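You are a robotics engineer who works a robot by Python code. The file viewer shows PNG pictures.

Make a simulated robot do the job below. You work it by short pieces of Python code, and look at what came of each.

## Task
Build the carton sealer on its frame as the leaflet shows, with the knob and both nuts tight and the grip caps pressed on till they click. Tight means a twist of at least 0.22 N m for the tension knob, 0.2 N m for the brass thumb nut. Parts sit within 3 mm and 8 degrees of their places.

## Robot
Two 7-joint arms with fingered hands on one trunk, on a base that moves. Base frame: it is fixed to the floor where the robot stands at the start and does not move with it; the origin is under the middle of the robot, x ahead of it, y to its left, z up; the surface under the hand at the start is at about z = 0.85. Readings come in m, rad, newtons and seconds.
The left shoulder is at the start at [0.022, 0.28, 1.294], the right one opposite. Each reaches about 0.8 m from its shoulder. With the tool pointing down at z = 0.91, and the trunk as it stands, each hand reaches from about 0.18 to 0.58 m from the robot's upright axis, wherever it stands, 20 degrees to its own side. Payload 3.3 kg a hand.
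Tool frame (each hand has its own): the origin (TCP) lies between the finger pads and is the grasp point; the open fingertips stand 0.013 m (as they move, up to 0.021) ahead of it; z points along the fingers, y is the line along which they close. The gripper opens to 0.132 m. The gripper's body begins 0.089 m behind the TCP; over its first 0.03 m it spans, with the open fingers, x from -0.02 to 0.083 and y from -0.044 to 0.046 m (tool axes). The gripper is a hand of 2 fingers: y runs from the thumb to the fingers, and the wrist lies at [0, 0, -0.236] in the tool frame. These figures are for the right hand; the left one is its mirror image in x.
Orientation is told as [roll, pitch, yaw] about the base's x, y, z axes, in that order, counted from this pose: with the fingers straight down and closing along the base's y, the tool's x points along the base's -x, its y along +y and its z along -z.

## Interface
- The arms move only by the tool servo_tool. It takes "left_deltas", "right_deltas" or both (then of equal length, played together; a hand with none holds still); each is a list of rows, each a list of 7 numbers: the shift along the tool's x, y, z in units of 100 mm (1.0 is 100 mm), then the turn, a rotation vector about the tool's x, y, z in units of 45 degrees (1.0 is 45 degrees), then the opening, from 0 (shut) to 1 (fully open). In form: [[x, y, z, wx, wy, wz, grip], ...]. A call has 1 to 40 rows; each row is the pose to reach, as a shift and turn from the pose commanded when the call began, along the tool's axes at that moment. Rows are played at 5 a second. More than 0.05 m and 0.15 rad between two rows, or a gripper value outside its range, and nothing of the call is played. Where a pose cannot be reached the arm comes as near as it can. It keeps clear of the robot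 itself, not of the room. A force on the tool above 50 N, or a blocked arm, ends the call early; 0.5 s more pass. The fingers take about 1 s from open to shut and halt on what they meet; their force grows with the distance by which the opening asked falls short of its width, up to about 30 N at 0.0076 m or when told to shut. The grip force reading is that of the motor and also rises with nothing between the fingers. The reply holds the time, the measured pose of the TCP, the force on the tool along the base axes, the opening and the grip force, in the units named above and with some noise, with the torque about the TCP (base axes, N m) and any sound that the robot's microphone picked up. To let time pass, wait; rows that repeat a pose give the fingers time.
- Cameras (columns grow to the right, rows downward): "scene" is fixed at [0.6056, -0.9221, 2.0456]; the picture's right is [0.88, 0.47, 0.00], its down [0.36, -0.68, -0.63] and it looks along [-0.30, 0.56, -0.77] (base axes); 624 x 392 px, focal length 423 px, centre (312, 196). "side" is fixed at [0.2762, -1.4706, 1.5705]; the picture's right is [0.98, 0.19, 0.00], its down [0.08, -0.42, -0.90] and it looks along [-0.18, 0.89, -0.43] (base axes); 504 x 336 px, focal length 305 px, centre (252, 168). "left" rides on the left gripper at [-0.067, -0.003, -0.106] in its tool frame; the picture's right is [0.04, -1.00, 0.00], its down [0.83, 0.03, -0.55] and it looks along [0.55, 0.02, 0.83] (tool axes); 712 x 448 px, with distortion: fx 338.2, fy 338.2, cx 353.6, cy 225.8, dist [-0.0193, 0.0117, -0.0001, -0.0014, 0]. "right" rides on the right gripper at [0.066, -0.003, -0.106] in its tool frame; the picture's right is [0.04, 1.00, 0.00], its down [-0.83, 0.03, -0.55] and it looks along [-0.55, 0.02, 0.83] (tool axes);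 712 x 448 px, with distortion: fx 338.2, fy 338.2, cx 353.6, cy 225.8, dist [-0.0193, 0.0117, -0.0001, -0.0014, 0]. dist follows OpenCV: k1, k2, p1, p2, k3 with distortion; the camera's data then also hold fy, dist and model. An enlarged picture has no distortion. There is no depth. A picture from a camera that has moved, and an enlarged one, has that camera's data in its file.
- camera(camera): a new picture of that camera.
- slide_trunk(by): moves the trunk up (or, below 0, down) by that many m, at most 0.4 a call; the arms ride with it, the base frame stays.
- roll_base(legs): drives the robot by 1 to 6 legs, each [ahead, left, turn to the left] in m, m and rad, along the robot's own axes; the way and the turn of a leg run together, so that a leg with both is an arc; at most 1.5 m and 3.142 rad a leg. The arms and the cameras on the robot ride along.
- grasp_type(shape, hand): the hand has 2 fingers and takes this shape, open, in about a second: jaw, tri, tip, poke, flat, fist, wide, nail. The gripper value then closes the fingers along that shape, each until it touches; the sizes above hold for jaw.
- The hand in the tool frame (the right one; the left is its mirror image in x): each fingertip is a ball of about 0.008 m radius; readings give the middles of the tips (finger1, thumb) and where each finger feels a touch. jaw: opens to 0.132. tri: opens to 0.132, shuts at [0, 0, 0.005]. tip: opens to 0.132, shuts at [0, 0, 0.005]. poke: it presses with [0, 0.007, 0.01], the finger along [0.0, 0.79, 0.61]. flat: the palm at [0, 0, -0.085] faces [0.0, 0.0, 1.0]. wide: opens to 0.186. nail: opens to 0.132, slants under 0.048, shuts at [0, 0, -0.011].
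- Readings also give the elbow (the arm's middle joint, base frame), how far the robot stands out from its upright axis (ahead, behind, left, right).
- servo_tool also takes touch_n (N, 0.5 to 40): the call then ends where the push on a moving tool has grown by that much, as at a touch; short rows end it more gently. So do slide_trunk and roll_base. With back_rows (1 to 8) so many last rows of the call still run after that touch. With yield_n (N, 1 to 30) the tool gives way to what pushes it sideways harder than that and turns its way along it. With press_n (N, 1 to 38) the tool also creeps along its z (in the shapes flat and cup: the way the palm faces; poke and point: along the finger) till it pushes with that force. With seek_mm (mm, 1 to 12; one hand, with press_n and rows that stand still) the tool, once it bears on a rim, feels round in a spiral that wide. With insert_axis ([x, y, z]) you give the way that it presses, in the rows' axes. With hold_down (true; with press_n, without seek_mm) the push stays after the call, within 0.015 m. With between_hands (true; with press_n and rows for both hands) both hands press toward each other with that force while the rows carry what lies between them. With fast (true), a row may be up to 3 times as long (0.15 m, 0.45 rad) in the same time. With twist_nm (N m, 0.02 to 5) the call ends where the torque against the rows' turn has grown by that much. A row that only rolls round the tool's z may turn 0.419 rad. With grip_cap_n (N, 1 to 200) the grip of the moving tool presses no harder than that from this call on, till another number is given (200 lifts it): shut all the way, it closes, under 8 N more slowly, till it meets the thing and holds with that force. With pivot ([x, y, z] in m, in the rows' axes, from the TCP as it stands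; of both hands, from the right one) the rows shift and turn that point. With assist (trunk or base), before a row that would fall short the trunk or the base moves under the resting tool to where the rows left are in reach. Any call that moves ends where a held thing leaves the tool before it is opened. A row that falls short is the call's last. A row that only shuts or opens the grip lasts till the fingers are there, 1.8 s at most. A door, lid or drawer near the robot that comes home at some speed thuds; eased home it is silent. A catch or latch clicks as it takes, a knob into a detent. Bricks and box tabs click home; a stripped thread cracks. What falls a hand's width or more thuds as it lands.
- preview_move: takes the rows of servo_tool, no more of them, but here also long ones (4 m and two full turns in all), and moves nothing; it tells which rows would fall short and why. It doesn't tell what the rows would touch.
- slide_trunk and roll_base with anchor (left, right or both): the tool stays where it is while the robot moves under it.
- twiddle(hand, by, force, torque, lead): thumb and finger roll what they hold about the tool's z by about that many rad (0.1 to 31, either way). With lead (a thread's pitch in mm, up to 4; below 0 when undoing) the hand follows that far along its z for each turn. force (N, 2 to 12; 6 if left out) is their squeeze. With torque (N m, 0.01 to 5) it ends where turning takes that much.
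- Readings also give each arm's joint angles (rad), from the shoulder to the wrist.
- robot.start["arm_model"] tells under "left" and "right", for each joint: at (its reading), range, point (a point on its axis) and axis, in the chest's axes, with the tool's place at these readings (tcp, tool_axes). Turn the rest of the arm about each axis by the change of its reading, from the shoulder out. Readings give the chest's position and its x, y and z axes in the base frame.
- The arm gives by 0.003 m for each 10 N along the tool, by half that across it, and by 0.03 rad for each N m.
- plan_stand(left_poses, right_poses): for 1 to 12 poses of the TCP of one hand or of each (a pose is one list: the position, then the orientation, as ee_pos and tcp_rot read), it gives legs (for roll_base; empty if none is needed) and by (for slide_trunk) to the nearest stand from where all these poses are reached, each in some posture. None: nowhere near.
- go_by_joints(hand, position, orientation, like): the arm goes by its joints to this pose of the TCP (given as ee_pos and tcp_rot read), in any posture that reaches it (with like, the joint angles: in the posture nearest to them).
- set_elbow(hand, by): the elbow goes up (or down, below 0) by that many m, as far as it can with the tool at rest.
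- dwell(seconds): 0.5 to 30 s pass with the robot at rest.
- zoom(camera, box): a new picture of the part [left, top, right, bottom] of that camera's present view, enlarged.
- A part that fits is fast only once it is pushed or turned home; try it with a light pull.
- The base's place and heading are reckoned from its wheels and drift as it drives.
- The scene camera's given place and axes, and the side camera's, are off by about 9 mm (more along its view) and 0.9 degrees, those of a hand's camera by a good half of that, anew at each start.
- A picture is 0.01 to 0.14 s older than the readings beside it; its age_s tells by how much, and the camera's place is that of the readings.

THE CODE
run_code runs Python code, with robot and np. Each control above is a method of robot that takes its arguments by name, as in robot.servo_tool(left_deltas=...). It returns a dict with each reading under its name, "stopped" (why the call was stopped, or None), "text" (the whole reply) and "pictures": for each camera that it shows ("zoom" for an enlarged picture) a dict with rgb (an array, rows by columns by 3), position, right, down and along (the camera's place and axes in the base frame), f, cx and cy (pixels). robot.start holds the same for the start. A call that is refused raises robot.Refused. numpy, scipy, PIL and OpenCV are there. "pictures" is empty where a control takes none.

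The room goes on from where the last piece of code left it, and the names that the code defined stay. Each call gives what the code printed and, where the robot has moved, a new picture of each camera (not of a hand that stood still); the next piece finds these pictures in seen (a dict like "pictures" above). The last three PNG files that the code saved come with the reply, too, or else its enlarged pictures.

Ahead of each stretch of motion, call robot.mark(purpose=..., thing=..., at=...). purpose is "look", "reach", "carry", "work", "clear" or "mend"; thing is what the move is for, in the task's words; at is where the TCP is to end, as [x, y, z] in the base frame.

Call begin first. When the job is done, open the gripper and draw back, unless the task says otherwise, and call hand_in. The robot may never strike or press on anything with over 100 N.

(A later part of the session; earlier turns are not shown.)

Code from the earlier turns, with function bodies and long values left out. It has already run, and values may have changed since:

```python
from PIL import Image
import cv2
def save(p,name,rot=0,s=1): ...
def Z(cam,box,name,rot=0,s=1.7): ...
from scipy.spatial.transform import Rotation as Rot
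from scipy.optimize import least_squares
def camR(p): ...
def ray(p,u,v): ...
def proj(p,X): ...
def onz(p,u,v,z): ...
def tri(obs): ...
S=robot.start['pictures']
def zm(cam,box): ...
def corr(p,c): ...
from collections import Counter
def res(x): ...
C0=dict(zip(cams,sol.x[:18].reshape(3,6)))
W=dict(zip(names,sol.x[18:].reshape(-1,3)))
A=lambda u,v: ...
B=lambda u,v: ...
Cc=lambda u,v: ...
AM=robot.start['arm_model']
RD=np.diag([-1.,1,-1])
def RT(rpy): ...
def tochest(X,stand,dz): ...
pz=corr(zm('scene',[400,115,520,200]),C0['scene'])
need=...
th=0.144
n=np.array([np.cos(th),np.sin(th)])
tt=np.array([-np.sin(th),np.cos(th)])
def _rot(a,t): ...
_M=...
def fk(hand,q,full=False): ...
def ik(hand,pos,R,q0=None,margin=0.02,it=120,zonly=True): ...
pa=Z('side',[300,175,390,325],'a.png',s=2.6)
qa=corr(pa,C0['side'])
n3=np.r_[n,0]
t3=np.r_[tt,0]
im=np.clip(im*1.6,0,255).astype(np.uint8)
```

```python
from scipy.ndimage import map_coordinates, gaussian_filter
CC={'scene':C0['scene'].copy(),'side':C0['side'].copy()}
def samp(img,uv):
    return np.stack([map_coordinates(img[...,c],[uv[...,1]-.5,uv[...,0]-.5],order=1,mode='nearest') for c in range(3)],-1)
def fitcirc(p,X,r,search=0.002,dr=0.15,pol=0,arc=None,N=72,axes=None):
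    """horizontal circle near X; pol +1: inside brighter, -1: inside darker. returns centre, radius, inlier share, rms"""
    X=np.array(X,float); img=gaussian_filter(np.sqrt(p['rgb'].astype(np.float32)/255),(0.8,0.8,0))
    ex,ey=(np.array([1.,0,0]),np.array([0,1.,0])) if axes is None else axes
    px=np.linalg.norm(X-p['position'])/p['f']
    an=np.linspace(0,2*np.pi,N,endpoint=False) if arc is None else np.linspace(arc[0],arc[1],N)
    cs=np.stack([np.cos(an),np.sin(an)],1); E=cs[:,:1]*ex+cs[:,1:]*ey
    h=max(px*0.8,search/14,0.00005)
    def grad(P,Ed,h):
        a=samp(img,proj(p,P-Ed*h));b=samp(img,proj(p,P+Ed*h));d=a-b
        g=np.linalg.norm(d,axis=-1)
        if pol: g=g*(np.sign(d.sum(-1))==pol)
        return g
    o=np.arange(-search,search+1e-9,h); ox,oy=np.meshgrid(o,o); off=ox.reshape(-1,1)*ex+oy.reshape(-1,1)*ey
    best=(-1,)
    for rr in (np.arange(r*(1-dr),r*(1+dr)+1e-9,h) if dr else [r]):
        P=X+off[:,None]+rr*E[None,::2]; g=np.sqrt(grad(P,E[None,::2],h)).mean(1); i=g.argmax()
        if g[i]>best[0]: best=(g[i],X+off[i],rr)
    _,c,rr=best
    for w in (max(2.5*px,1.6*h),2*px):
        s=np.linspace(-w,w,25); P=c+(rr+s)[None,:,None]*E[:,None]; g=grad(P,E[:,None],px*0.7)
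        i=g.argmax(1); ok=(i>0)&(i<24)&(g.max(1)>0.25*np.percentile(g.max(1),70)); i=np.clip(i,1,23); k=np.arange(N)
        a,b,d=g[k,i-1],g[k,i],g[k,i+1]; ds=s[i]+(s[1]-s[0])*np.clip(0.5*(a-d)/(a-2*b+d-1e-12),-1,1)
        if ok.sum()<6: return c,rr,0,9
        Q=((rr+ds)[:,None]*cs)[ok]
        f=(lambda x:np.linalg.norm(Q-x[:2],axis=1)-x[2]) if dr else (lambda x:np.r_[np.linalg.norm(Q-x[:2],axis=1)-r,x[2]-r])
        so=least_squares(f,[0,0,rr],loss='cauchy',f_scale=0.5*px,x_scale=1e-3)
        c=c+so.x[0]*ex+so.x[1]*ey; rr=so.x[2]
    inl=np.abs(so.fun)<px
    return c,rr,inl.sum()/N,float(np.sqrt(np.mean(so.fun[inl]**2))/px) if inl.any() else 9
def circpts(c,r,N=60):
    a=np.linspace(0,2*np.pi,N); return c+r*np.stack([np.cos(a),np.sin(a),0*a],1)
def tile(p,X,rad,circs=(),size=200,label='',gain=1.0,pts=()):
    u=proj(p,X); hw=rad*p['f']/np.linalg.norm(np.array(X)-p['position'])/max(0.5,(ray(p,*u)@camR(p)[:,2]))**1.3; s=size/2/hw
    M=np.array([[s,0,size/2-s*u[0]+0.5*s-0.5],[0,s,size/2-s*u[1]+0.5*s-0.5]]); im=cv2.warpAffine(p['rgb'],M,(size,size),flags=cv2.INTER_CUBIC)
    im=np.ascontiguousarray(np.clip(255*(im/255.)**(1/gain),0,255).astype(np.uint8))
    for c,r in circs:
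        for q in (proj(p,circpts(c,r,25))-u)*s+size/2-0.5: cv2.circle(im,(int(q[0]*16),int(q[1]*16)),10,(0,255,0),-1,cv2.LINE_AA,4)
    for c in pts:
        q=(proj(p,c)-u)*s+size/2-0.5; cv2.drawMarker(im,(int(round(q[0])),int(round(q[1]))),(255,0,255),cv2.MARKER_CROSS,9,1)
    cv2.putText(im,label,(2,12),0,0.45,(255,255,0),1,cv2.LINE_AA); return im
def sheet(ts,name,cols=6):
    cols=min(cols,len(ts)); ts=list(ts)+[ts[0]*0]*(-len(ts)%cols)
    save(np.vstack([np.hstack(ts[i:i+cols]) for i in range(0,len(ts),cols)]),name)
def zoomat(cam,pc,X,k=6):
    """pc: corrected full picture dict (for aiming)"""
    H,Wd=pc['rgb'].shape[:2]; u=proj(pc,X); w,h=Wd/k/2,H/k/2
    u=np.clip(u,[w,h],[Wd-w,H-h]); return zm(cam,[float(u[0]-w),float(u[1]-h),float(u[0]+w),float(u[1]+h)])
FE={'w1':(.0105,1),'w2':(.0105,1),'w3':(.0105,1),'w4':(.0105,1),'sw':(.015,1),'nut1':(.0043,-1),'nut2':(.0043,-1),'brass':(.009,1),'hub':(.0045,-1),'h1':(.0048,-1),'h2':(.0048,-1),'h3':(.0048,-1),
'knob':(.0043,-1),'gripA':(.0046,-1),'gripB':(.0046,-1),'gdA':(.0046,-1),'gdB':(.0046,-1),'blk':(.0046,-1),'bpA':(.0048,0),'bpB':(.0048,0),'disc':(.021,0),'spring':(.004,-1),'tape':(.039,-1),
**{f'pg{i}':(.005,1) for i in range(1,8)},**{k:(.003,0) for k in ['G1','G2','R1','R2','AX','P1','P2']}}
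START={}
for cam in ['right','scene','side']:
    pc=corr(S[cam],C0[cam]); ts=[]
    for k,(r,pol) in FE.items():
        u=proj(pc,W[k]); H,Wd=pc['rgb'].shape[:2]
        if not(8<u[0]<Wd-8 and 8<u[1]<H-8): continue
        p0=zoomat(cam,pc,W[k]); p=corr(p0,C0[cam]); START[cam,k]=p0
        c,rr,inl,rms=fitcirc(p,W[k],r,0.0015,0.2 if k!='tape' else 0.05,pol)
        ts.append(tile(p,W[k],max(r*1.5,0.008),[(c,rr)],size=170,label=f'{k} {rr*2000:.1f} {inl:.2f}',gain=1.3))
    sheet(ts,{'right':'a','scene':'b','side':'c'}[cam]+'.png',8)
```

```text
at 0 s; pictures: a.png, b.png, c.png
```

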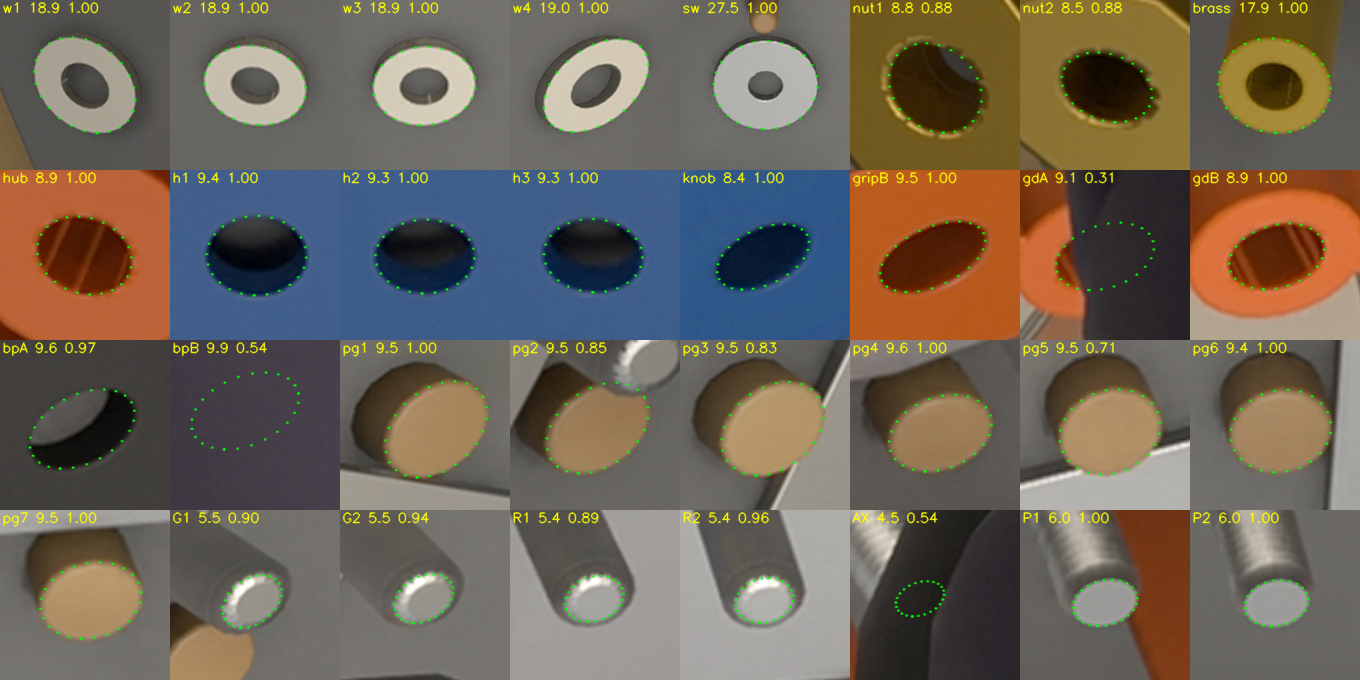

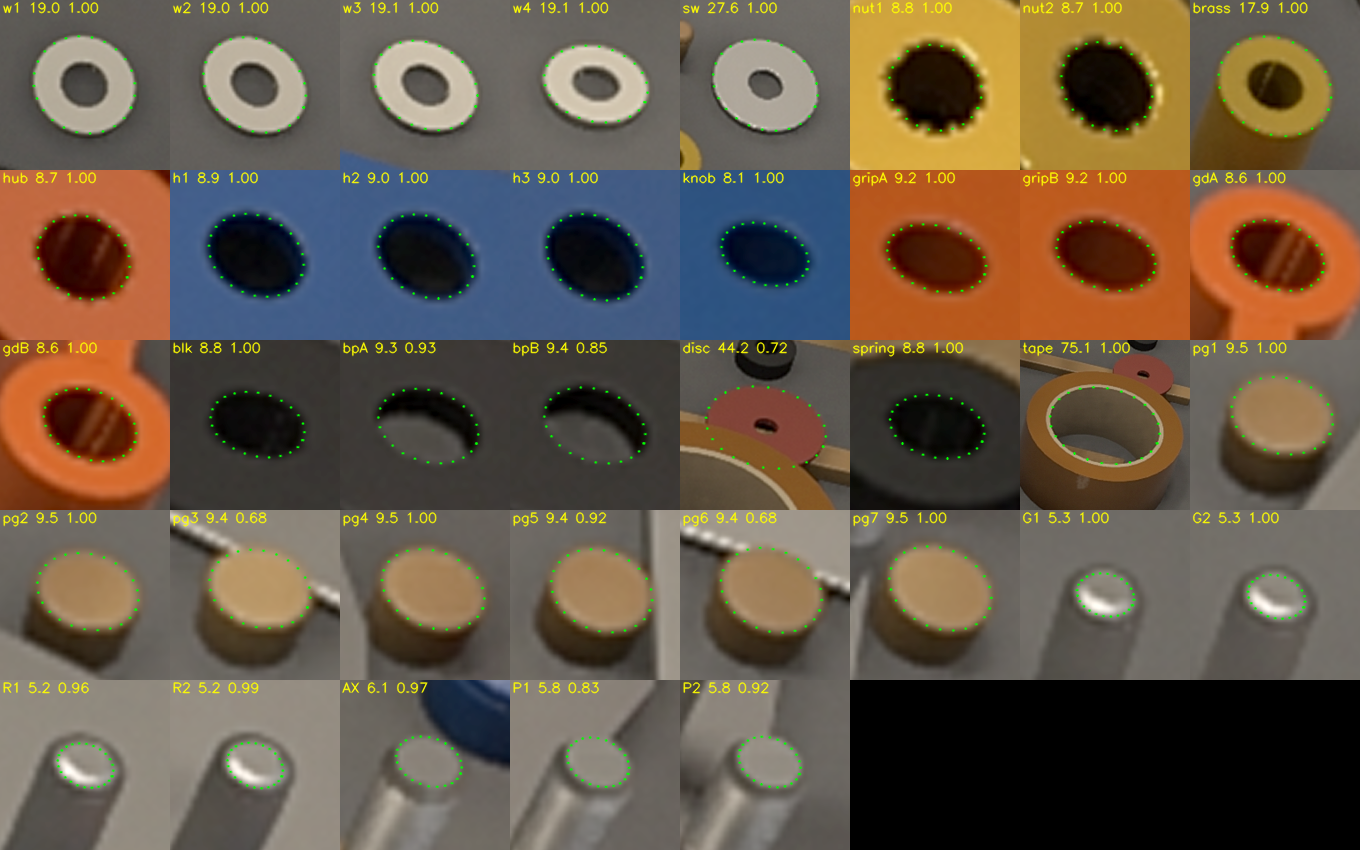

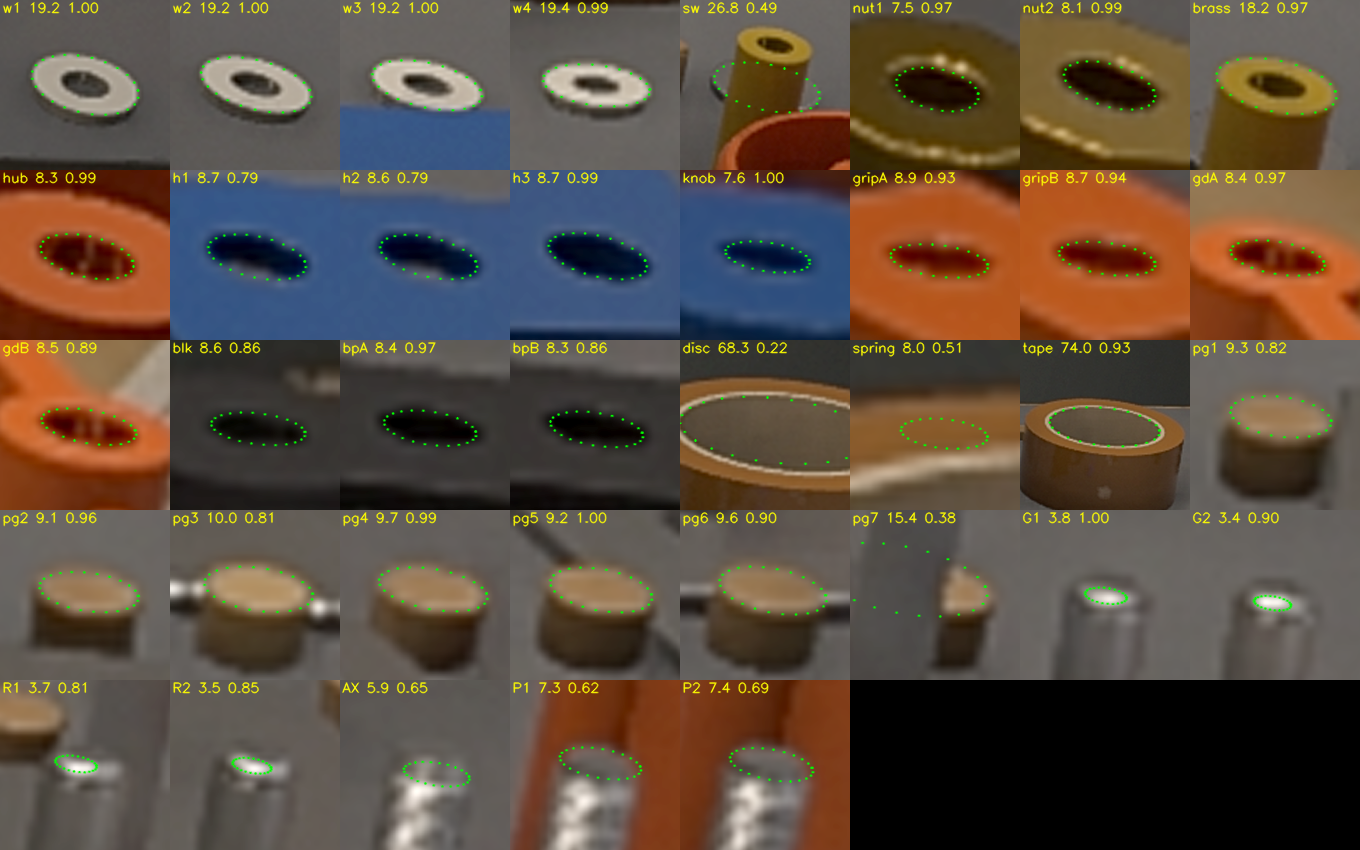

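```python
from scipy.sparse import lil_matrix
FE.update({**{k:(.0095,1) for k in ['w1','w2','w3','w4']},'sw':(.01378,1),'brass':(.009,1),'hub':(.00445,-1),'nut1':(.0044,-1),'nut2':(.0044,-1),'knob':(.0042,-1),**{k:(.0047,-1) for k in ['h1','h2','h3','gripA','gripB']},'gdA':(.00445,-1),'gdB':(.00445,-1),'blk':(.0045,-1),'disc':(.022,0),'spring':(.0045,-1),'tape':(.0376,-1),**{f'pg{i}':(.00475,1) for i in range(1,8)},**{k:(.00272,1) for k in ['G1','G2','R1','R2']},**{k:(.003,0) for k in ['AX','P1','P2']}})
VIEWS=[]; OBS=[]; STANDS=[dict(c=np.zeros(3),d=np.zeros(6),sig=1e-6)]
MC={c:np.zeros(6) for c in ['scene','side','left','right']}
for c in C0: R=camR(S[c]); MC[c]=np.r_[R.T@C0[c][:3],R.T@C0[c][3:]]
def rv(w): return Rot.from_rotvec(w).as_matrix()
def o2w(X,R=None,si=-1):
    s=STANDS[si]; D=rv(s['d'][3:]); Xw=D@(np.asarray(X,float)-s['c'])+s['c']+s['d'][:3]
    return Xw if R is None else (Xw,D@R)
def w2o(X,R=None,si=-1):
    s=STANDS[si]; D=rv(s['d'][3:]); Xo=D.T@(np.asarray(X,float)-s['c']-s['d'][:3])+s['c']
    return Xo if R is None else (Xo,D.T@R)
def cw(cam,p,vi=None):
    """picture with its camera pose corrected into the world frame"""
    R=camR(p); pos=p['position']+R@MC[cam][:3]; R=R@rv(MC[cam][3:])
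    if vi is not None and cam in('left','right'):
        e=VIEWS[vi]['e']; pos=pos+e[:3]; R=rv(e[3:])@R
    if cam in('left','right'): pos,R=o2w(pos,R,-1 if vi is None else VIEWS[vi]['s'])
    q=dict(p); q['position']=pos; q['right'],q['down'],q['along']=R.T; return q
def newview(cam,p):
    VIEWS.append(dict(cam=cam,pos=np.array(p['position']),R=camR(p),s=len(STANDS)-1 if cam in('left','right') else 0,e=np.zeros(6))); return len(VIEWS)-1
def addobs(vi,k,p,uv,sig):
    OBS.append(dict(v=vi,k=k,xy=(np.array(uv)-[p['cx'],p['cy']])/p['f'],sig=sig))
def BA(verbose=True):
    cn=Counter(o['k'] for o in OBS); ks=[k for k in cn]; ki={k:i for i,k in enumerate(ks)}
    cams=['scene','side','left','right']; nv,ns=len(VIEWS),len(STANDS)
    ov=np.array([o['v'] for o in OBS]);ok=np.array([ki[o['k']] for o in OBS]);xy=np.array([o['xy'] for o in OBS]);sg=np.array([o['sig'] for o in OBS])
    vc=np.array([cams.index(v['cam']) for v in VIEWS]);vs=np.array([v['s'] for v in VIEWS]);VP=np.array([v['pos'] for v in VIEWS]);VR=np.array([v['R'] for v in VIEWS]);SC=np.array([s['c'] for s in STANDS])
    x0=np.r_[np.concatenate([MC[c] for c in cams]),np.concatenate([s['d'] for s in STANDS]),np.concatenate([v['e'] for v in VIEWS]),np.concatenate([W[k] for k in ks])]
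    i1,i2,i3=24,24+6*ns,24+6*ns+6*nv
    pm=np.r_[np.zeros(i3),x0[i3:]]
    ps=np.r_[np.tile([.006]*3+[.011]*3,2),np.tile([.0035]*3+[.007]*3,2),np.concatenate([np.array([1,1,0.002,0.004,0.004,1])*s['sig'] for s in STANDS]),np.concatenate([[.0003]*3+[.001]*3 if c>1 else [1e-7]*6 for c in vc]),np.tile([.02,.02,.003],len(ks))]
    grp=[[ki[k] for k in g if k in ki] for g in (['w1','w2','w3','w4'],[f'pg{i}' for i in range(1,8)],['R1','R2'],['P1','P2'],['G1','G2'],['nut1','nut2'],['h1','h2','h3'],['gdA','gdB'],['gripA','gripB'],['bpA','bpB'])]
    pr=np.array([(a,b) for g in grp for a,b in zip(g,g[1:])])
    def ro(x):
        M=x[:i1].reshape(-1,6)[vc];D=x[i1:i2].reshape(-1,6)[vs];E=x[i2:i3].reshape(-1,6);X=x[i3:].reshape(-1,3)
        pos=VP+np.einsum('nij,nj->ni',VR,M[:,:3])+E[:,:3];R=rv(E[:,3:])@VR@rv(M[:,3:]);Dm=rv(D[:,3:])
        pos=np.einsum('nij,nj->ni',Dm,pos-SC[vs])+SC[vs]+D[:,:3];R=Dm@R
        c=np.einsum('nji,nj->ni',R[ov],X[ok]-pos[ov]); return ((c[:,:2]/c[:,2:]-xy)*c[:,2:]/sg[:,None])
    def f(x,w):
        X=x[i3:].reshape(-1,3); return np.r_[(ro(x)*w[:,None]).ravel(),(X[pr[:,0],2]-X[pr[:,1],2])/0.00015,(x-pm)/ps]
    x=x0.copy();w=np.ones(len(OBS)); no=2*len(OBS)
    for it in range(7):
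        r0=f(x,w); J=np.zeros((len(r0),len(x))); rows=np.arange(no); e=1e-7
        for off,idx,m in((0,vc[ov],6),(i1,vs[ov],6),(i2,ov,6),(i3,ok,3)):
            end={0:i1,i1:i2,i2:i3,i3:len(x)}[off]
            for j in range(m):
                xx=x.copy();xx[off+j:end:m]+=e; J[rows,off+m*np.repeat(idx,2)+j]=((ro(xx)*w[:,None]).ravel()-r0[:no])/e
        for i,(a,b) in enumerate(pr): J[no+i,i3+3*a+2]=1/.00015;J[no+i,i3+3*b+2]=-1/.00015
        J[no+len(pr):]=np.diag(1/ps); Js=J*ps; H=Js.T@Js
        x=x-ps*np.linalg.solve(H,Js.T@r0); rn=np.linalg.norm(ro(x),axis=1)
        if it>=1: w=1/np.sqrt(1+(rn/2.5)**2)
    sd=ps*np.sqrt(np.diag(np.linalg.inv(H)))
    for i,c in enumerate(cams): MC[c]=x[6*i:6*i+6]
    for i,s in enumerate(STANDS): s['d']=x[i1+6*i:i1+6*i+6]
    for i,v in enumerate(VIEWS): v['e']=x[i2+6*i:i2+6*i+6]
    for k in ks: W[k]=x[i3+3*ki[k]:i3+3*ki[k]+3].copy()
    if verbose:
        print('BA median',round(float(np.median(rn)),2),'outliers',[(OBS[i]['v'],OBS[i]['k'],round(rn[i],1)) for i in np.where(rn>4)[0][-8:]])
        for c,o in(('left',12),('right',18)): print(' ',c,(MC[c]*1000).round(1),'+-',(sd[o:o+6]*1000).round(1))
        print('  drift',(STANDS[-1]['d']*1000).round(1),'view',(VIEWS[-1]['e']*1000).round(1))
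skip={'right':['gdA','bpB','AX','pg2','nut1'],'scene':[],'side':['sw','disc','spring','pg7','G1','G2','R1','R2','AX','P1','P2','nut1','nut2']}
for cam in ['scene','side','right']:
    vi=newview(cam,S[cam])
    for (c,k),p0 in START.items():
        if c!=cam or k in skip[cam]: continue
        p=cw(cam,p0); r,pol=FE[k]; c_,rr,inl,rms=fitcirc(p,W[k],r,0.0012,0.06,pol)
        addobs(vi,k,p0,proj(p,c_),{'right':0.0001,'scene':0.00015,'side':0.0003}[cam]*(2 if k in('G1','G2','R1','R2','nut1','nut2') else 1))
BA()
for k in FE: print(k,W[k],end='; ')
# ---- motion helpers
LAST=robot.start
def state(r=None):
    global LAST
    if r is not None and 'left_ee_pos' in r: LAST=r
    return LAST
def tcp(h,r=None):
    r=r or LAST; return o2w(np.array(r[h+'_ee_pos']),RT(r[h+'_tcp_rot']))
def brief(h,r=None):
    r=r or LAST; X,R=tcp(h,r); e=Rot.from_matrix(R@RD).as_euler('xyz',degrees=True)
    print(f"t={r['t']} {h} W{X} rpy{e.round(1)} F{r[h+'_contact_force']} T{r[h+'_torque']} w={r[h+'_grip_width']} gf={r[h+'_grip_force']} stop={r['stopped']}",{k:v for k,v in r.items() if k not in robot.start and k!='pictures'})
def arc(goal):
    x,y,hd=LAST['robot x, y, heading']; d=np.array(goal[:2])-[x,y]; a=goal[2]-hd
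    c,s=np.cos(hd+a/2),np.sin(hd+a/2); k=1 if abs(a)<1e-6 else (a/2)/np.sin(a/2)
    return [float(k*(c*d[0]+s*d[1])),float(k*(-s*d[0]+c*d[1])),float(a)]
CEN=n*0.23+tt*(-0.07); print(CEN,arc([*CEN,th-0.07]))
save(np.zeros((8,8,3),np.uint8),'a.png')
```

```text
BA median 0.17 outliers []
  left [0. 0. 0. 0. 0. 0.] +- [3.5 3.5 3.5 7.  7.  7. ]
  right [  1.   -1.5  -2.  -10.3 -15.1  -1.6] +- [2.2 1.9 1.7 1.6 2.2 2.8]
  drift [-0.  0. -0. -0. -0.  0.] view [-0.   0.   0.  -0.3 -0.2 -0.1]
w1 [ 0.5224 -0.4237  0.8708]; w2 [ 0.7173 -0.2948  0.8708]; w3 [ 0.7265 -0.1311  0.8708]; w4 [0.4909 0.1718 0.8708]; sw [ 0.635  -0.1772  0.8707]; nut1 [ 0.5116 -0.3605  0.8816]; nut2 [ 0.7079 -0.3972  0.8816]; brass [ 0.6183 -0.238   0.9156]; hub [ 0.6283 -0.3132  0.9196]; h1 [ 0.6866 -0.1775  0.8797]; h2 [ 0.7492 -0.1652  0.8797]; h3 [ 0.7567 -0.2165  0.8797]; knob [0.6698 0.2603 0.8817]; gripA [0.6446 0.3861 0.8933]; gripB [0.6836 0.3283 0.8934]; gdA [0.7291 0.1025 0.9221]; gdB [0.7353 0.051  0.9221]; blk [0.5809 0.3102 0.9159]; bpA [0.6383 0.2008 0.8727]; bpB [0.7075 0.1932 0.8727]; disc [0.4921 0.3718 0.879 ]; spring [0.4792 0.417  0.877 ]; tape [0.4873 0.2697 0.9157]; pg1 [0.4747 0.0803 0.8746]; pg2 [0.5197 0.0999 0.8746]; pg3 [0.514  0.051  0.8745]; pg4 [0.7014 0.0816 0.8745]; pg5 [ 0.6162 -0.0542  0.8745]; pg6 [ 0.6535 -0.0928  0.8744]; pg7 [ 0.7146 -0.0327  0.8745]; G1 [0.5002 0.0771 0.9104]; G2 [0.5693 0.069  0.9104]; R1 [ 0.6302 -0.0302  0.9315]; R2 [ 0.6517 -0.0672  0.9315]; AX [0.6555 0.0614 0.9488]; P1 [ 0.6928 -0.0178  0.9433]; P2 [ 0.7003 -0.069   0.9432]; [ 0.2377 -0.0363] [0.2373683209152952, -0.04687202411985038, 0.07499999999999998]
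at 0 s; pictures: a.png
```

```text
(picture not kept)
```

```python
def drive(hd,cen=None,sig=0.01,**kw):
    cen=CEN if cen is None else cen
    c=w2o([*cen,0]); a=hd-STANDS[-1]['d'][5]
    r=state(robot.roll_base(legs=[arc([c[0],c[1],a])],**kw))
    b=np.r_[r['robot x, y, heading'][:2],0]; bw=o2w(b); d=STANDS[-1]['d'].copy(); d[:3]=bw-b
    STANDS.append(dict(c=b,d=d,sig=sig)); print(r['stopped'],r['robot x, y, heading'],r['t']); return r
robot.mark(purpose='reach',thing='white washer',at=[0.522,-0.424,0.872])
r=drive(th-0.07); print(r['text'])
```

```text
None [0.2511, -0.0335, 0.081] 2.4
t: 2.4
left_ee_pos: [0.5443, 0.1413, 1.1408]
left_tcp_rot: [0.0, 0.002, 0.078]
left_contact_force: [1.1, -0.2, 0.5]
left_torque: [-0.01, 0.01, 0.03]
left_grip_width: 0.132
left_grip_force: 0.0
left_shape: jaw
left_fingertips: [[-0.0002, 0.0739, 0.0053], [0.0005, -0.0754, 0.0052]]
left_joint angles: [2.145, 0.38, -1.613, 2.072, -1.459, 0.538, -1.429]
left_elbow: [0.477, 0.3423, 1.4451]
right_ee_pos: [0.6937, -0.1961, 1.1987]
right_tcp_rot: [0.001, 0.002, 0.077]
right_contact_force: [-0.5, 0.4, -0.8]
right_torque: [0.01, 0.01, 0.01]
right_grip_width: 0.1319
right_grip_force: 0.0
right_shape: jaw
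right_fingertips: [[-0.0003, 0.0745, 0.0049], [-0.0002, -0.0738, 0.0051]]
right_joint angles: [2.327, 0.178, -2.086, 1.307, -1.464, 0.791, 0.976]
right_elbow: [0.5183, -0.3262, 1.4815]
trunk travel left (down, up): [-0.575, 0.186]
robot x, y, heading: [0.2511, -0.0335, 0.081]
stands out: [0.481, 0.298, 0.415, 0.381]
chest position: [0.2556, -0.0384, 1.2927]
chest axes: [[0.9968, 0.0786, -0.0119], [-0.0786, 0.9969, -0.0001], [0.0118, 0.001, 0.9999]]
at 2 s; pictures: scene, right, left, side
```

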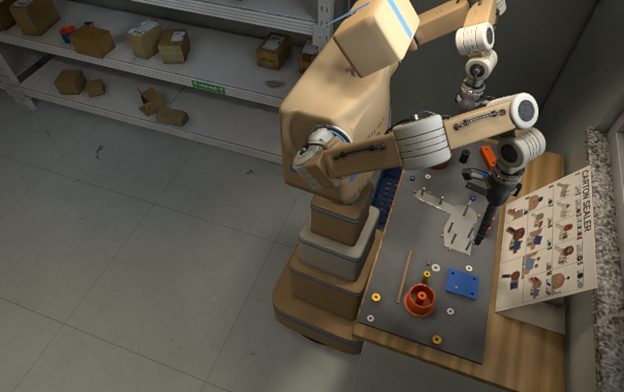

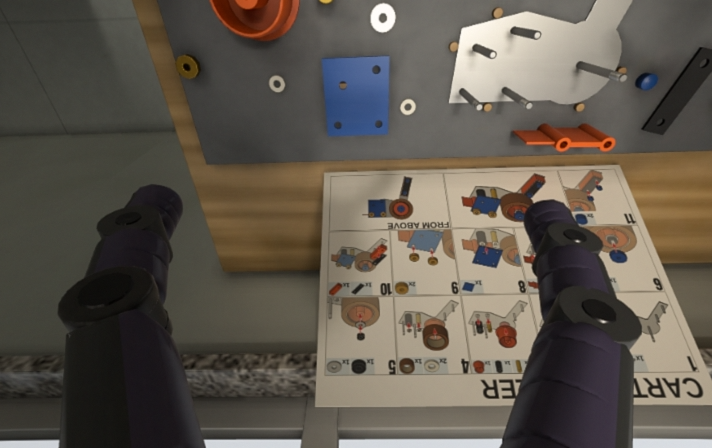

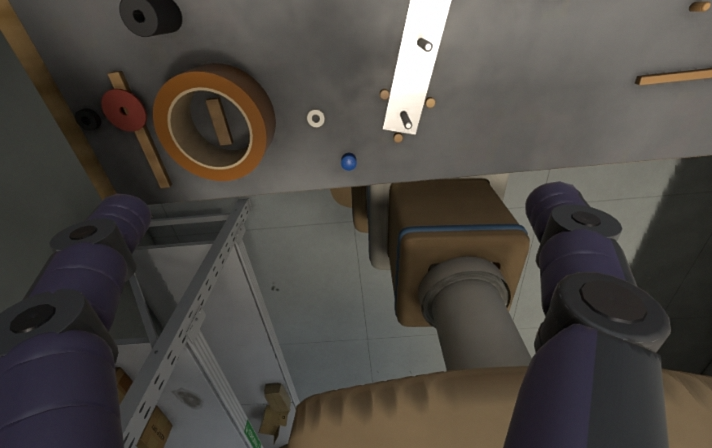

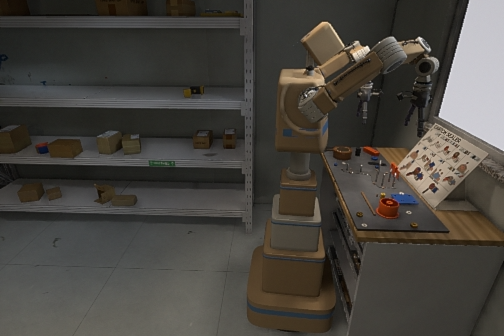

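```python
GONE=set()
def look(cam,keys=None,search=0.0015,anchor=None,asearch=0.012,ba=True,show='a.png',mininl=0.8,excl=(),maxd=0.55,size=150):
    full=robot.camera(camera=cam)['pictures'][cam]; H,Wd=full['rgb'].shape[:2]; pc=cw(cam,full)
    keys=[k for k in (keys or FE) if k not in GONE and k not in excl]
    keys=[k for k in keys if (W[k]-pc['position'])@pc['along']>0.03 and np.all(proj(pc,W[k])>10) and np.all(proj(pc,W[k])<[Wd-10,H-10]) and (cam in('scene','side') or np.linalg.norm(W[k]-pc['position'])<maxd)]
    def zk(k): return float(np.clip(H/2/(full['f']*(FE[k][0]*1.4+0.004)/np.linalg.norm(W[k]-pc['position']))/1.3,1.5,6))
    offs=[]
    for k in anchor or []:
        p=cw(cam,zoomat(cam,pc,W[k],min(zk(k),3))); c,rr,inl,rms=fitcirc(p,W[k],FE[k][0],asearch,0.05,FE[k][1]); offs.append((k,c-W[k])); print('anchor',k,((c-W[k])*1000).round(1),round(rr*2000,1),round(inl,2))
    vi=newview(cam,full); ts=[]; got=[]
    for k in keys:
        X=W[k].copy()
        if offs:
            w=np.array([1/(np.linalg.norm(W[a]-X)**2+1e-6) for a,_ in offs]); X=X+sum(wi*o for wi,(_,o) in zip(w,offs))/w.sum()
        p0=zoomat(cam,pc,X,zk(k)); p=cw(cam,p0); r,pol=FE[k]
        c,rr,inl,rms=fitcirc(p,X,r,search,0.06,pol)
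        good=inl>=mininl and abs(rr/r-1)<0.07 and np.linalg.norm(c-X)<search*1.6
        if good: addobs(vi,k,p0,proj(p,c),(0.0001 if cam in('left','right') else 0.0002)*(2 if k in('G1','G2','R1','R2','nut1','nut2') else 1)); got.append(k)
        ts.append(tile(p,X,max(r*1.5,0.008),[(c,rr)],size=size,label=f"{k} {rr*2000:.1f} {inl:.2f}{'' if good else ' X'}",gain=1.3))
    if show and ts: sheet(ts,show,9)
    print(cam,'view',vi,got)
    if ba: BA()
    return vi
look('right',anchor=['w2','w3','sw'],search=0.003)
look('left',anchor=['w4'],search=0.004,show='b.png')
Z('right',[315,165,700,410],'c.png',rot=180,s=2)
```

```text
anchor w2 [5.  1.8 0. ] 18.9 1.0
anchor w3 [4.2 1.8 0. ] 18.9 1.0
anchor sw [4.5 1.3 0. ] 27.5 1.0
right view 3 ['w2', 'w3', 'sw', 'nut2', 'h1', 'h2', 'h3', 'gdA', 'gdB', 'pg4', 'pg6', 'pg7', 'AX', 'P1', 'P2']
BA median 0.21 outliers []
  left [0. 0. 0. 0. 0. 0.] +- [3.5 3.5 3.5 7.  7.  7. ]
  right [  1.   -1.4  -2.  -10.3 -15.4  -1.6] +- [2.2 1.9 1.7 1.3 2.1 2.7]
  drift [-4.   0.6  0.  -0.  -0.  -4.6] view [-0.   0.   0.  -0.2 -0.2 -0. ]
anchor w4 [ 4.5 10.9  0. ] 19.2 1.0
left view 4 ['w4', 'blk', 'disc', 'spring', 'tape', 'pg1', 'pg2', 'pg3']
BA median 0.24 outliers []
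  left [ 5.3 -1.   6.5 -2.4  4.7 -8.4] +- [2.2 2.1 1.4 3.6 3.1 2.7]
  right [  3.5   0.4  -2.2 -10.5 -17.5   1.4] +- [1.9 1.6 1.5 1.3 1.8 2.4]
  drift [-3.3 -0.7 -0.  -0.  -0.  -4.2] view [-0.  -0.  -0.   0.   0.   0.2]
at 2 s; pictures: a.png, b.png, c.png
```

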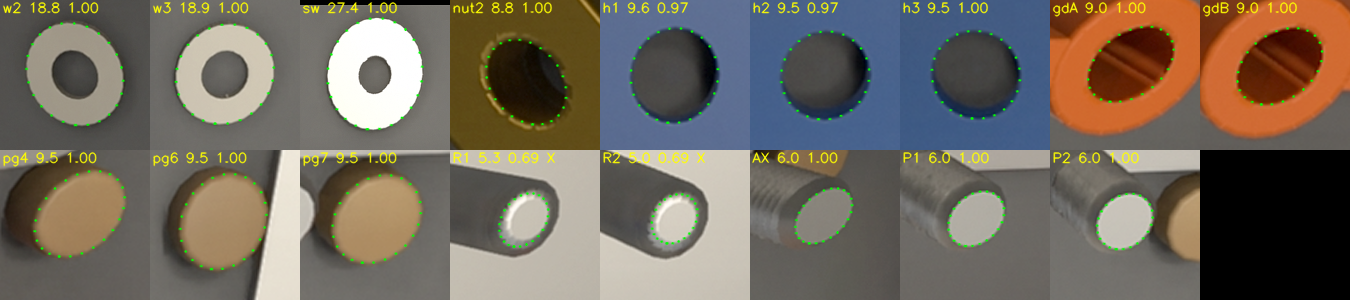

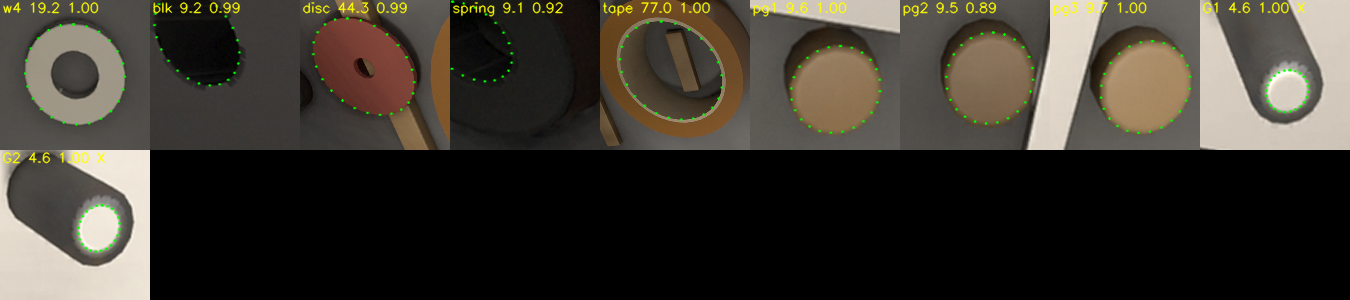

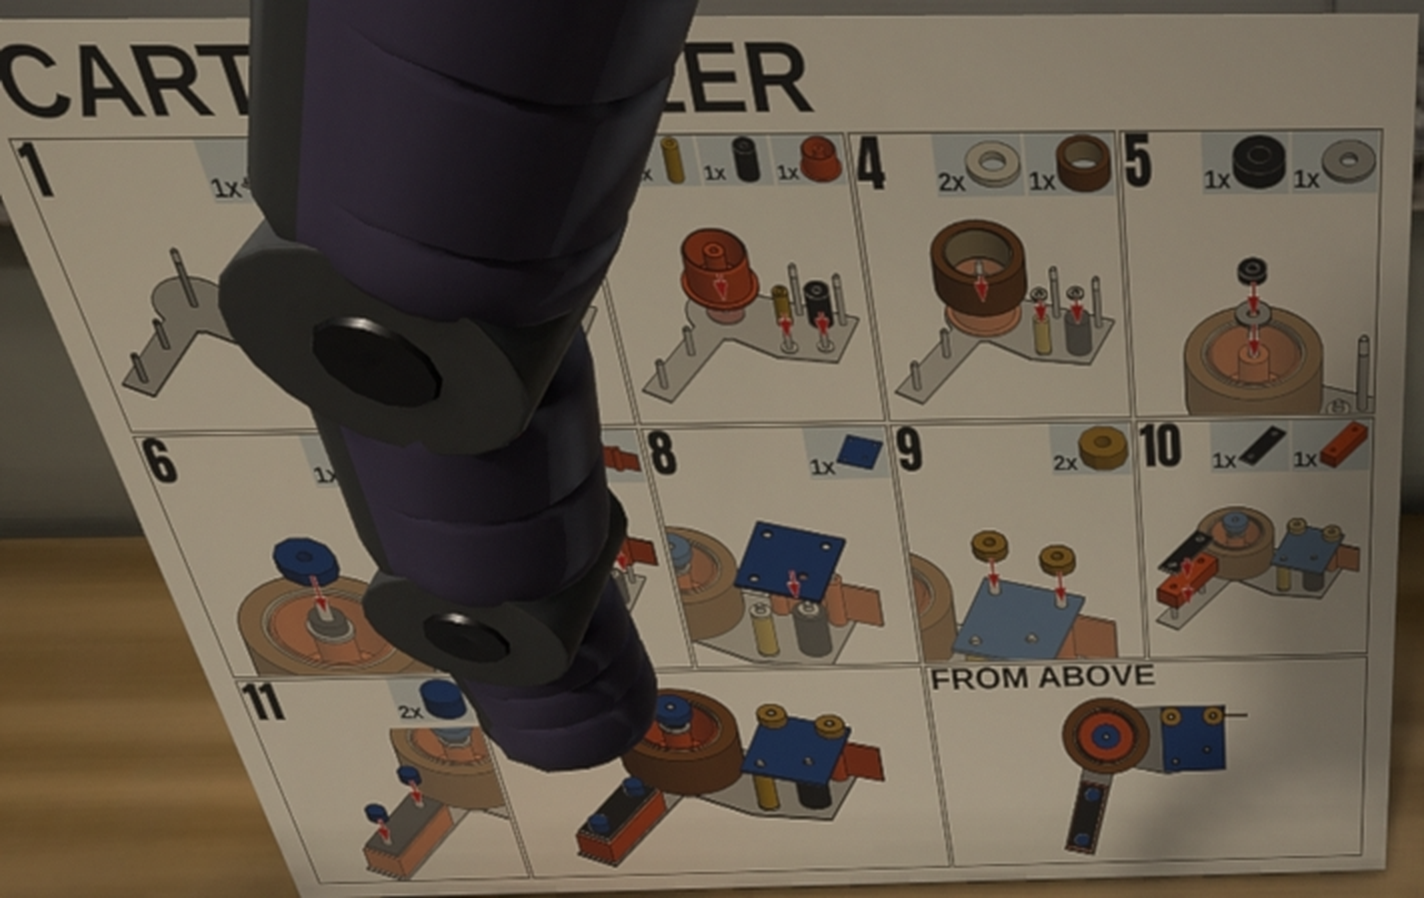

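```python
from scipy.spatial.transform import Slerp
GR={'left':1.0,'right':1.0}
def Ry(yaw): return RT([0,0,np.radians(yaw)]) if np.isscalar(yaw) else yaw
def yawof(h): return Rot.from_matrix(tcp(h)[1]@RD).as_euler('xyz',degrees=True)[2]
def row(X0,R0,X,R,g): return [*map(float,R0.T@(X-X0)/0.1),*map(float,Rot.from_matrix(R0.T@R).as_rotvec()/(np.pi/4)),float(np.clip(g,0,1))]
def plan(h,pts,yaw=None,grip=None,step=0.04,blend=0.03,rspan=(0,1),gspan=(0,0.8),nmin=1,N=None,ease=True):
    """smooth path through world points; turn and opening change on the way"""
    X0,R0=tcp(h); P=[X0]+[np.array(p,float) for p in pts]; R1=R0 if yaw is None else Ry(yaw); g0=GR[h]; g1=g0 if grip is None else grip
    Q=[P[0]]
    for i in range(1,len(P)-1):
        a,b=P[i-1]-P[i],P[i+1]-P[i]; la,lb=np.linalg.norm(a),np.linalg.norm(b); d=min(blend,la/2,lb/2)
        for u in np.linspace(0,1,12): Q.append(P[i]+(1-u)**2*a/la*d+u**2*b/lb*d)
    Q.append(P[-1]); Q=np.array(Q); s=np.r_[0,np.cumsum(np.linalg.norm(np.diff(Q,axis=0),axis=1))]+np.arange(len(Q))*1e-9
    w=Rot.from_matrix(R0.T@R1).as_rotvec(); ang=np.linalg.norm(w)
    n_=N or max(nmin,int(np.ceil(max(s[-1]/step,ang/0.135/(rspan[1]-rspan[0])))))
    def prof(n_):
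        v=np.ones(n_)
        if ease and n_>=4: v[0]=0.55;v[-1]=0.35;v[-2]=0.7
        return np.cumsum(v)/v.sum()
    while N is None:
        du=np.diff(np.r_[0,prof(n_)]).max()
        if du*s[-1]<=step*1.05+1e-9 and du*ang/(rspan[1]-rspan[0])<=0.145: break
        n_+=1
    rows=[]
    for u in prof(n_):
        X=np.array([np.interp(u*s[-1],s,Q[:,j]) for j in range(3)]); f=lambda sp:float(np.clip((u-sp[0])/(sp[1]-sp[0]),0,1))
        rows.append(row(X0,R0,X,R0@rv(w*f(rspan)),g0+(g1-g0)*f(gspan)))
    return rows
def run(h,rows,**kw):
    r=state(robot.servo_tool(**{h+'_deltas':rows},**kw)); GR[h]=rows[-1][6]; brief(h); return r
def prev(h,rows): 
    r=robot.preview_move(**{h+'_deltas':rows}); print(len(rows),'rows:',r['text']); return r
robot.mark(purpose='reach',thing='white washer',at=[0.522,-0.424,0.872])
r=state(robot.grasp_type(shape='nail',hand='right')); print(r['right_fingertips'],r['right_grip_width'])
rows=plan('right',[W['w1']+[0,0,0.16],W['w1']+[0,0,0.07]],yaw=-70,grip=0.030/0.132,step=0.045,blend=0.06)
prev('right',rows)
save(np.zeros((8,8,3),np.uint8),'a.png')
```

```text
[[-0.0003, 0.0745, 0.0049], [-0.0002, -0.0738, 0.0051]] 0.1319
11 rows: every row is in reach
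right fingertips at the last pose, as now bent (base frame): [[0.597, -0.396, 0.937], [0.459, -0.448, 0.937]]
at 3 s; pictures: scene, side, a.png
```

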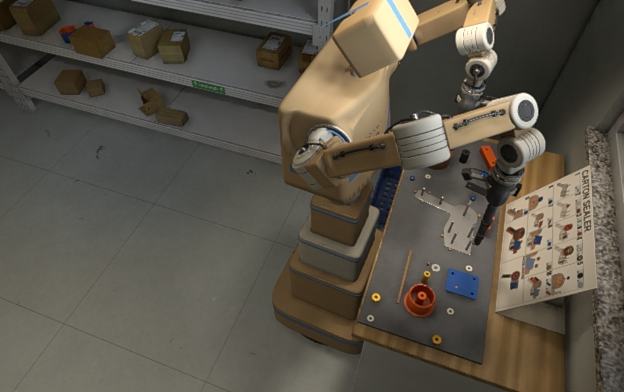

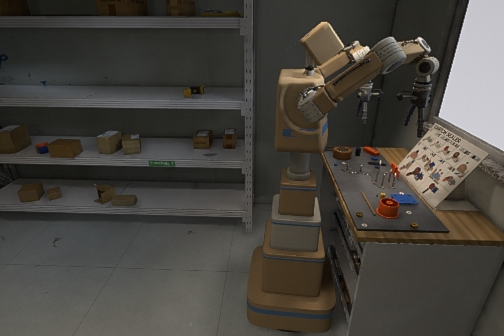

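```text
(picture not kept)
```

```python
r=run('right',rows); print(r['right_fingertips'],r['right_joint angles'],r['chest position'])
look('right',anchor=['w1'],search=0.002)
```

```text
t=6.7 right W[ 0.5237 -0.4221  0.9426] rpy[  0.1   0.1 -69.8] F[-0.5, 0.6, 0.1] T[0.0, 0.0, -0.01] w=0.0326 gf=0.1 stop=None {"right joints allow a turn about the tool's z of": [0.698, -5.236]}
[[-0.0005, 0.0246, -0.0108], [-0.0003, -0.0233, -0.0113]] [1.984, 1.246, -2.297, 2.29, -1.23, -0.126, 2.271] [0.2534, -0.0405, 1.2926]
anchor w1 [ 1.8 -3.5  0. ] 18.8 1.0
right view 5 ['w1', 'nut2']
BA median 0.23 outliers []
  left [ 7.1  0.6  6.5 -2.8  5.8 -9.6] +- [1.3 1.5 1.1 3.5 2.9 2.5]
  right [  0.9  -0.2  -3.8 -10.6 -16.5  -0.1] +- [0.7 0.8 0.7 1.2 1.7 2.2]
  drift [-3.  -0.1  0.  -0.  -0.  -4. ] view [-0.   0.1  0.1  0.1  0.   0.4]
at 7 s; pictures: scene, right, side, a.png
```

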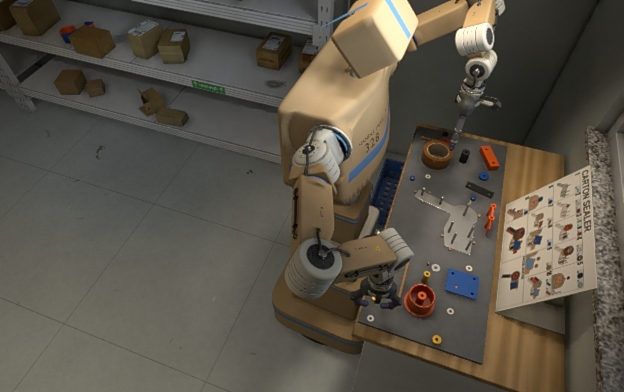

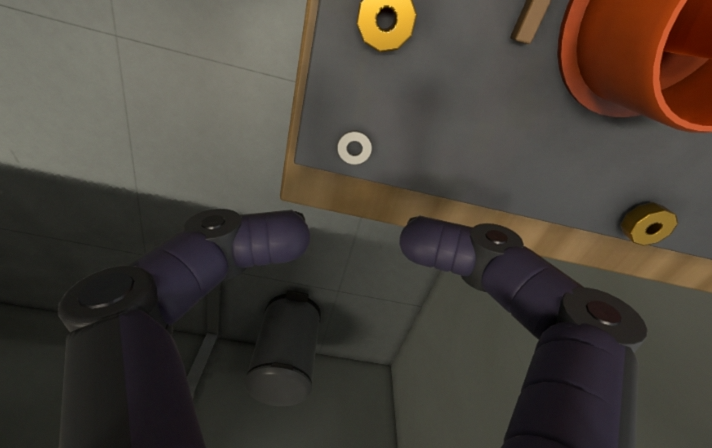

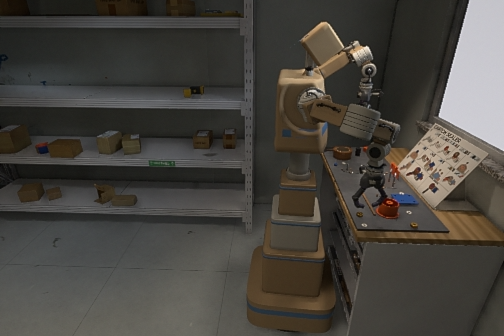

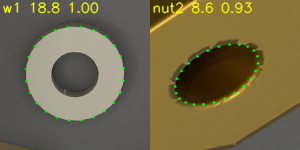

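```python
X,R=tcp('right'); print(X,W['w1'])
def tool(h,P): X,R=tcp(h); return X+np.asarray(P,float)@R.T
def view(cam,X,k=6,name='a.png',s=1.6,pts=(),circs=(),gain=1.3,lines=()):
    full=robot.camera(camera=cam)['pictures'][cam]; p=cw(cam,zoomat(cam,cw(cam,full),X,k))
    im=cv2.resize(p['rgb'],None,fx=s,fy=s,interpolation=cv2.INTER_CUBIC); im=np.ascontiguousarray((255*(im/255.)**(1/gain)).astype(np.uint8))
    for c in pts: q=proj(p,c)*s-.5; cv2.drawMarker(im,(int(round(q[0])),int(round(q[1]))),(255,0,255),cv2.MARKER_CROSS,9,1)
    for c,r in circs:
        for q in proj(p,circpts(c,r,33))*s-.5: cv2.circle(im,(int(q[0]*16),int(q[1]*16)),14,(0,255,0),-1,cv2.LINE_AA,4)
    for a,b in lines:
        qa,qb=((proj(p,np.array([a,b]))*s-.5)*16).astype(int); cv2.line(im,tuple(map(int,qa)),tuple(map(int,qb)),(0,255,255),1,cv2.LINE_AA,4)
    if name: save(im,name)
    return p
ft=LAST['right_fingertips']
grid=[tool('right',[0,y,z]) for y in np.arange(-0.08,0.081,0.02) for z in np.arange(-0.12,0.001,0.02)]
view('side',tool('right',[0,0,-0.06]),4,'a.png',2.4,pts=grid+[tool('right',f) for f in ft],gain=1.8)
view('right',tool('right',[0,0,-0.011]),3.5,'b.png',1.6,pts=[tool('right',f) for f in ft],circs=[(tool('right',f),0.008) for f in ft],gain=1.6)
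view('scene',tool('right',[0,0,-0.03]),6,'c.png',1.8,pts=[tool('right',f) for f in ft],gain=1.8)
```

```text
[ 0.5242 -0.4214  0.9426] [ 0.5229 -0.4253  0.8708]
at 7 s; pictures: a.png, b.png, c.png
```

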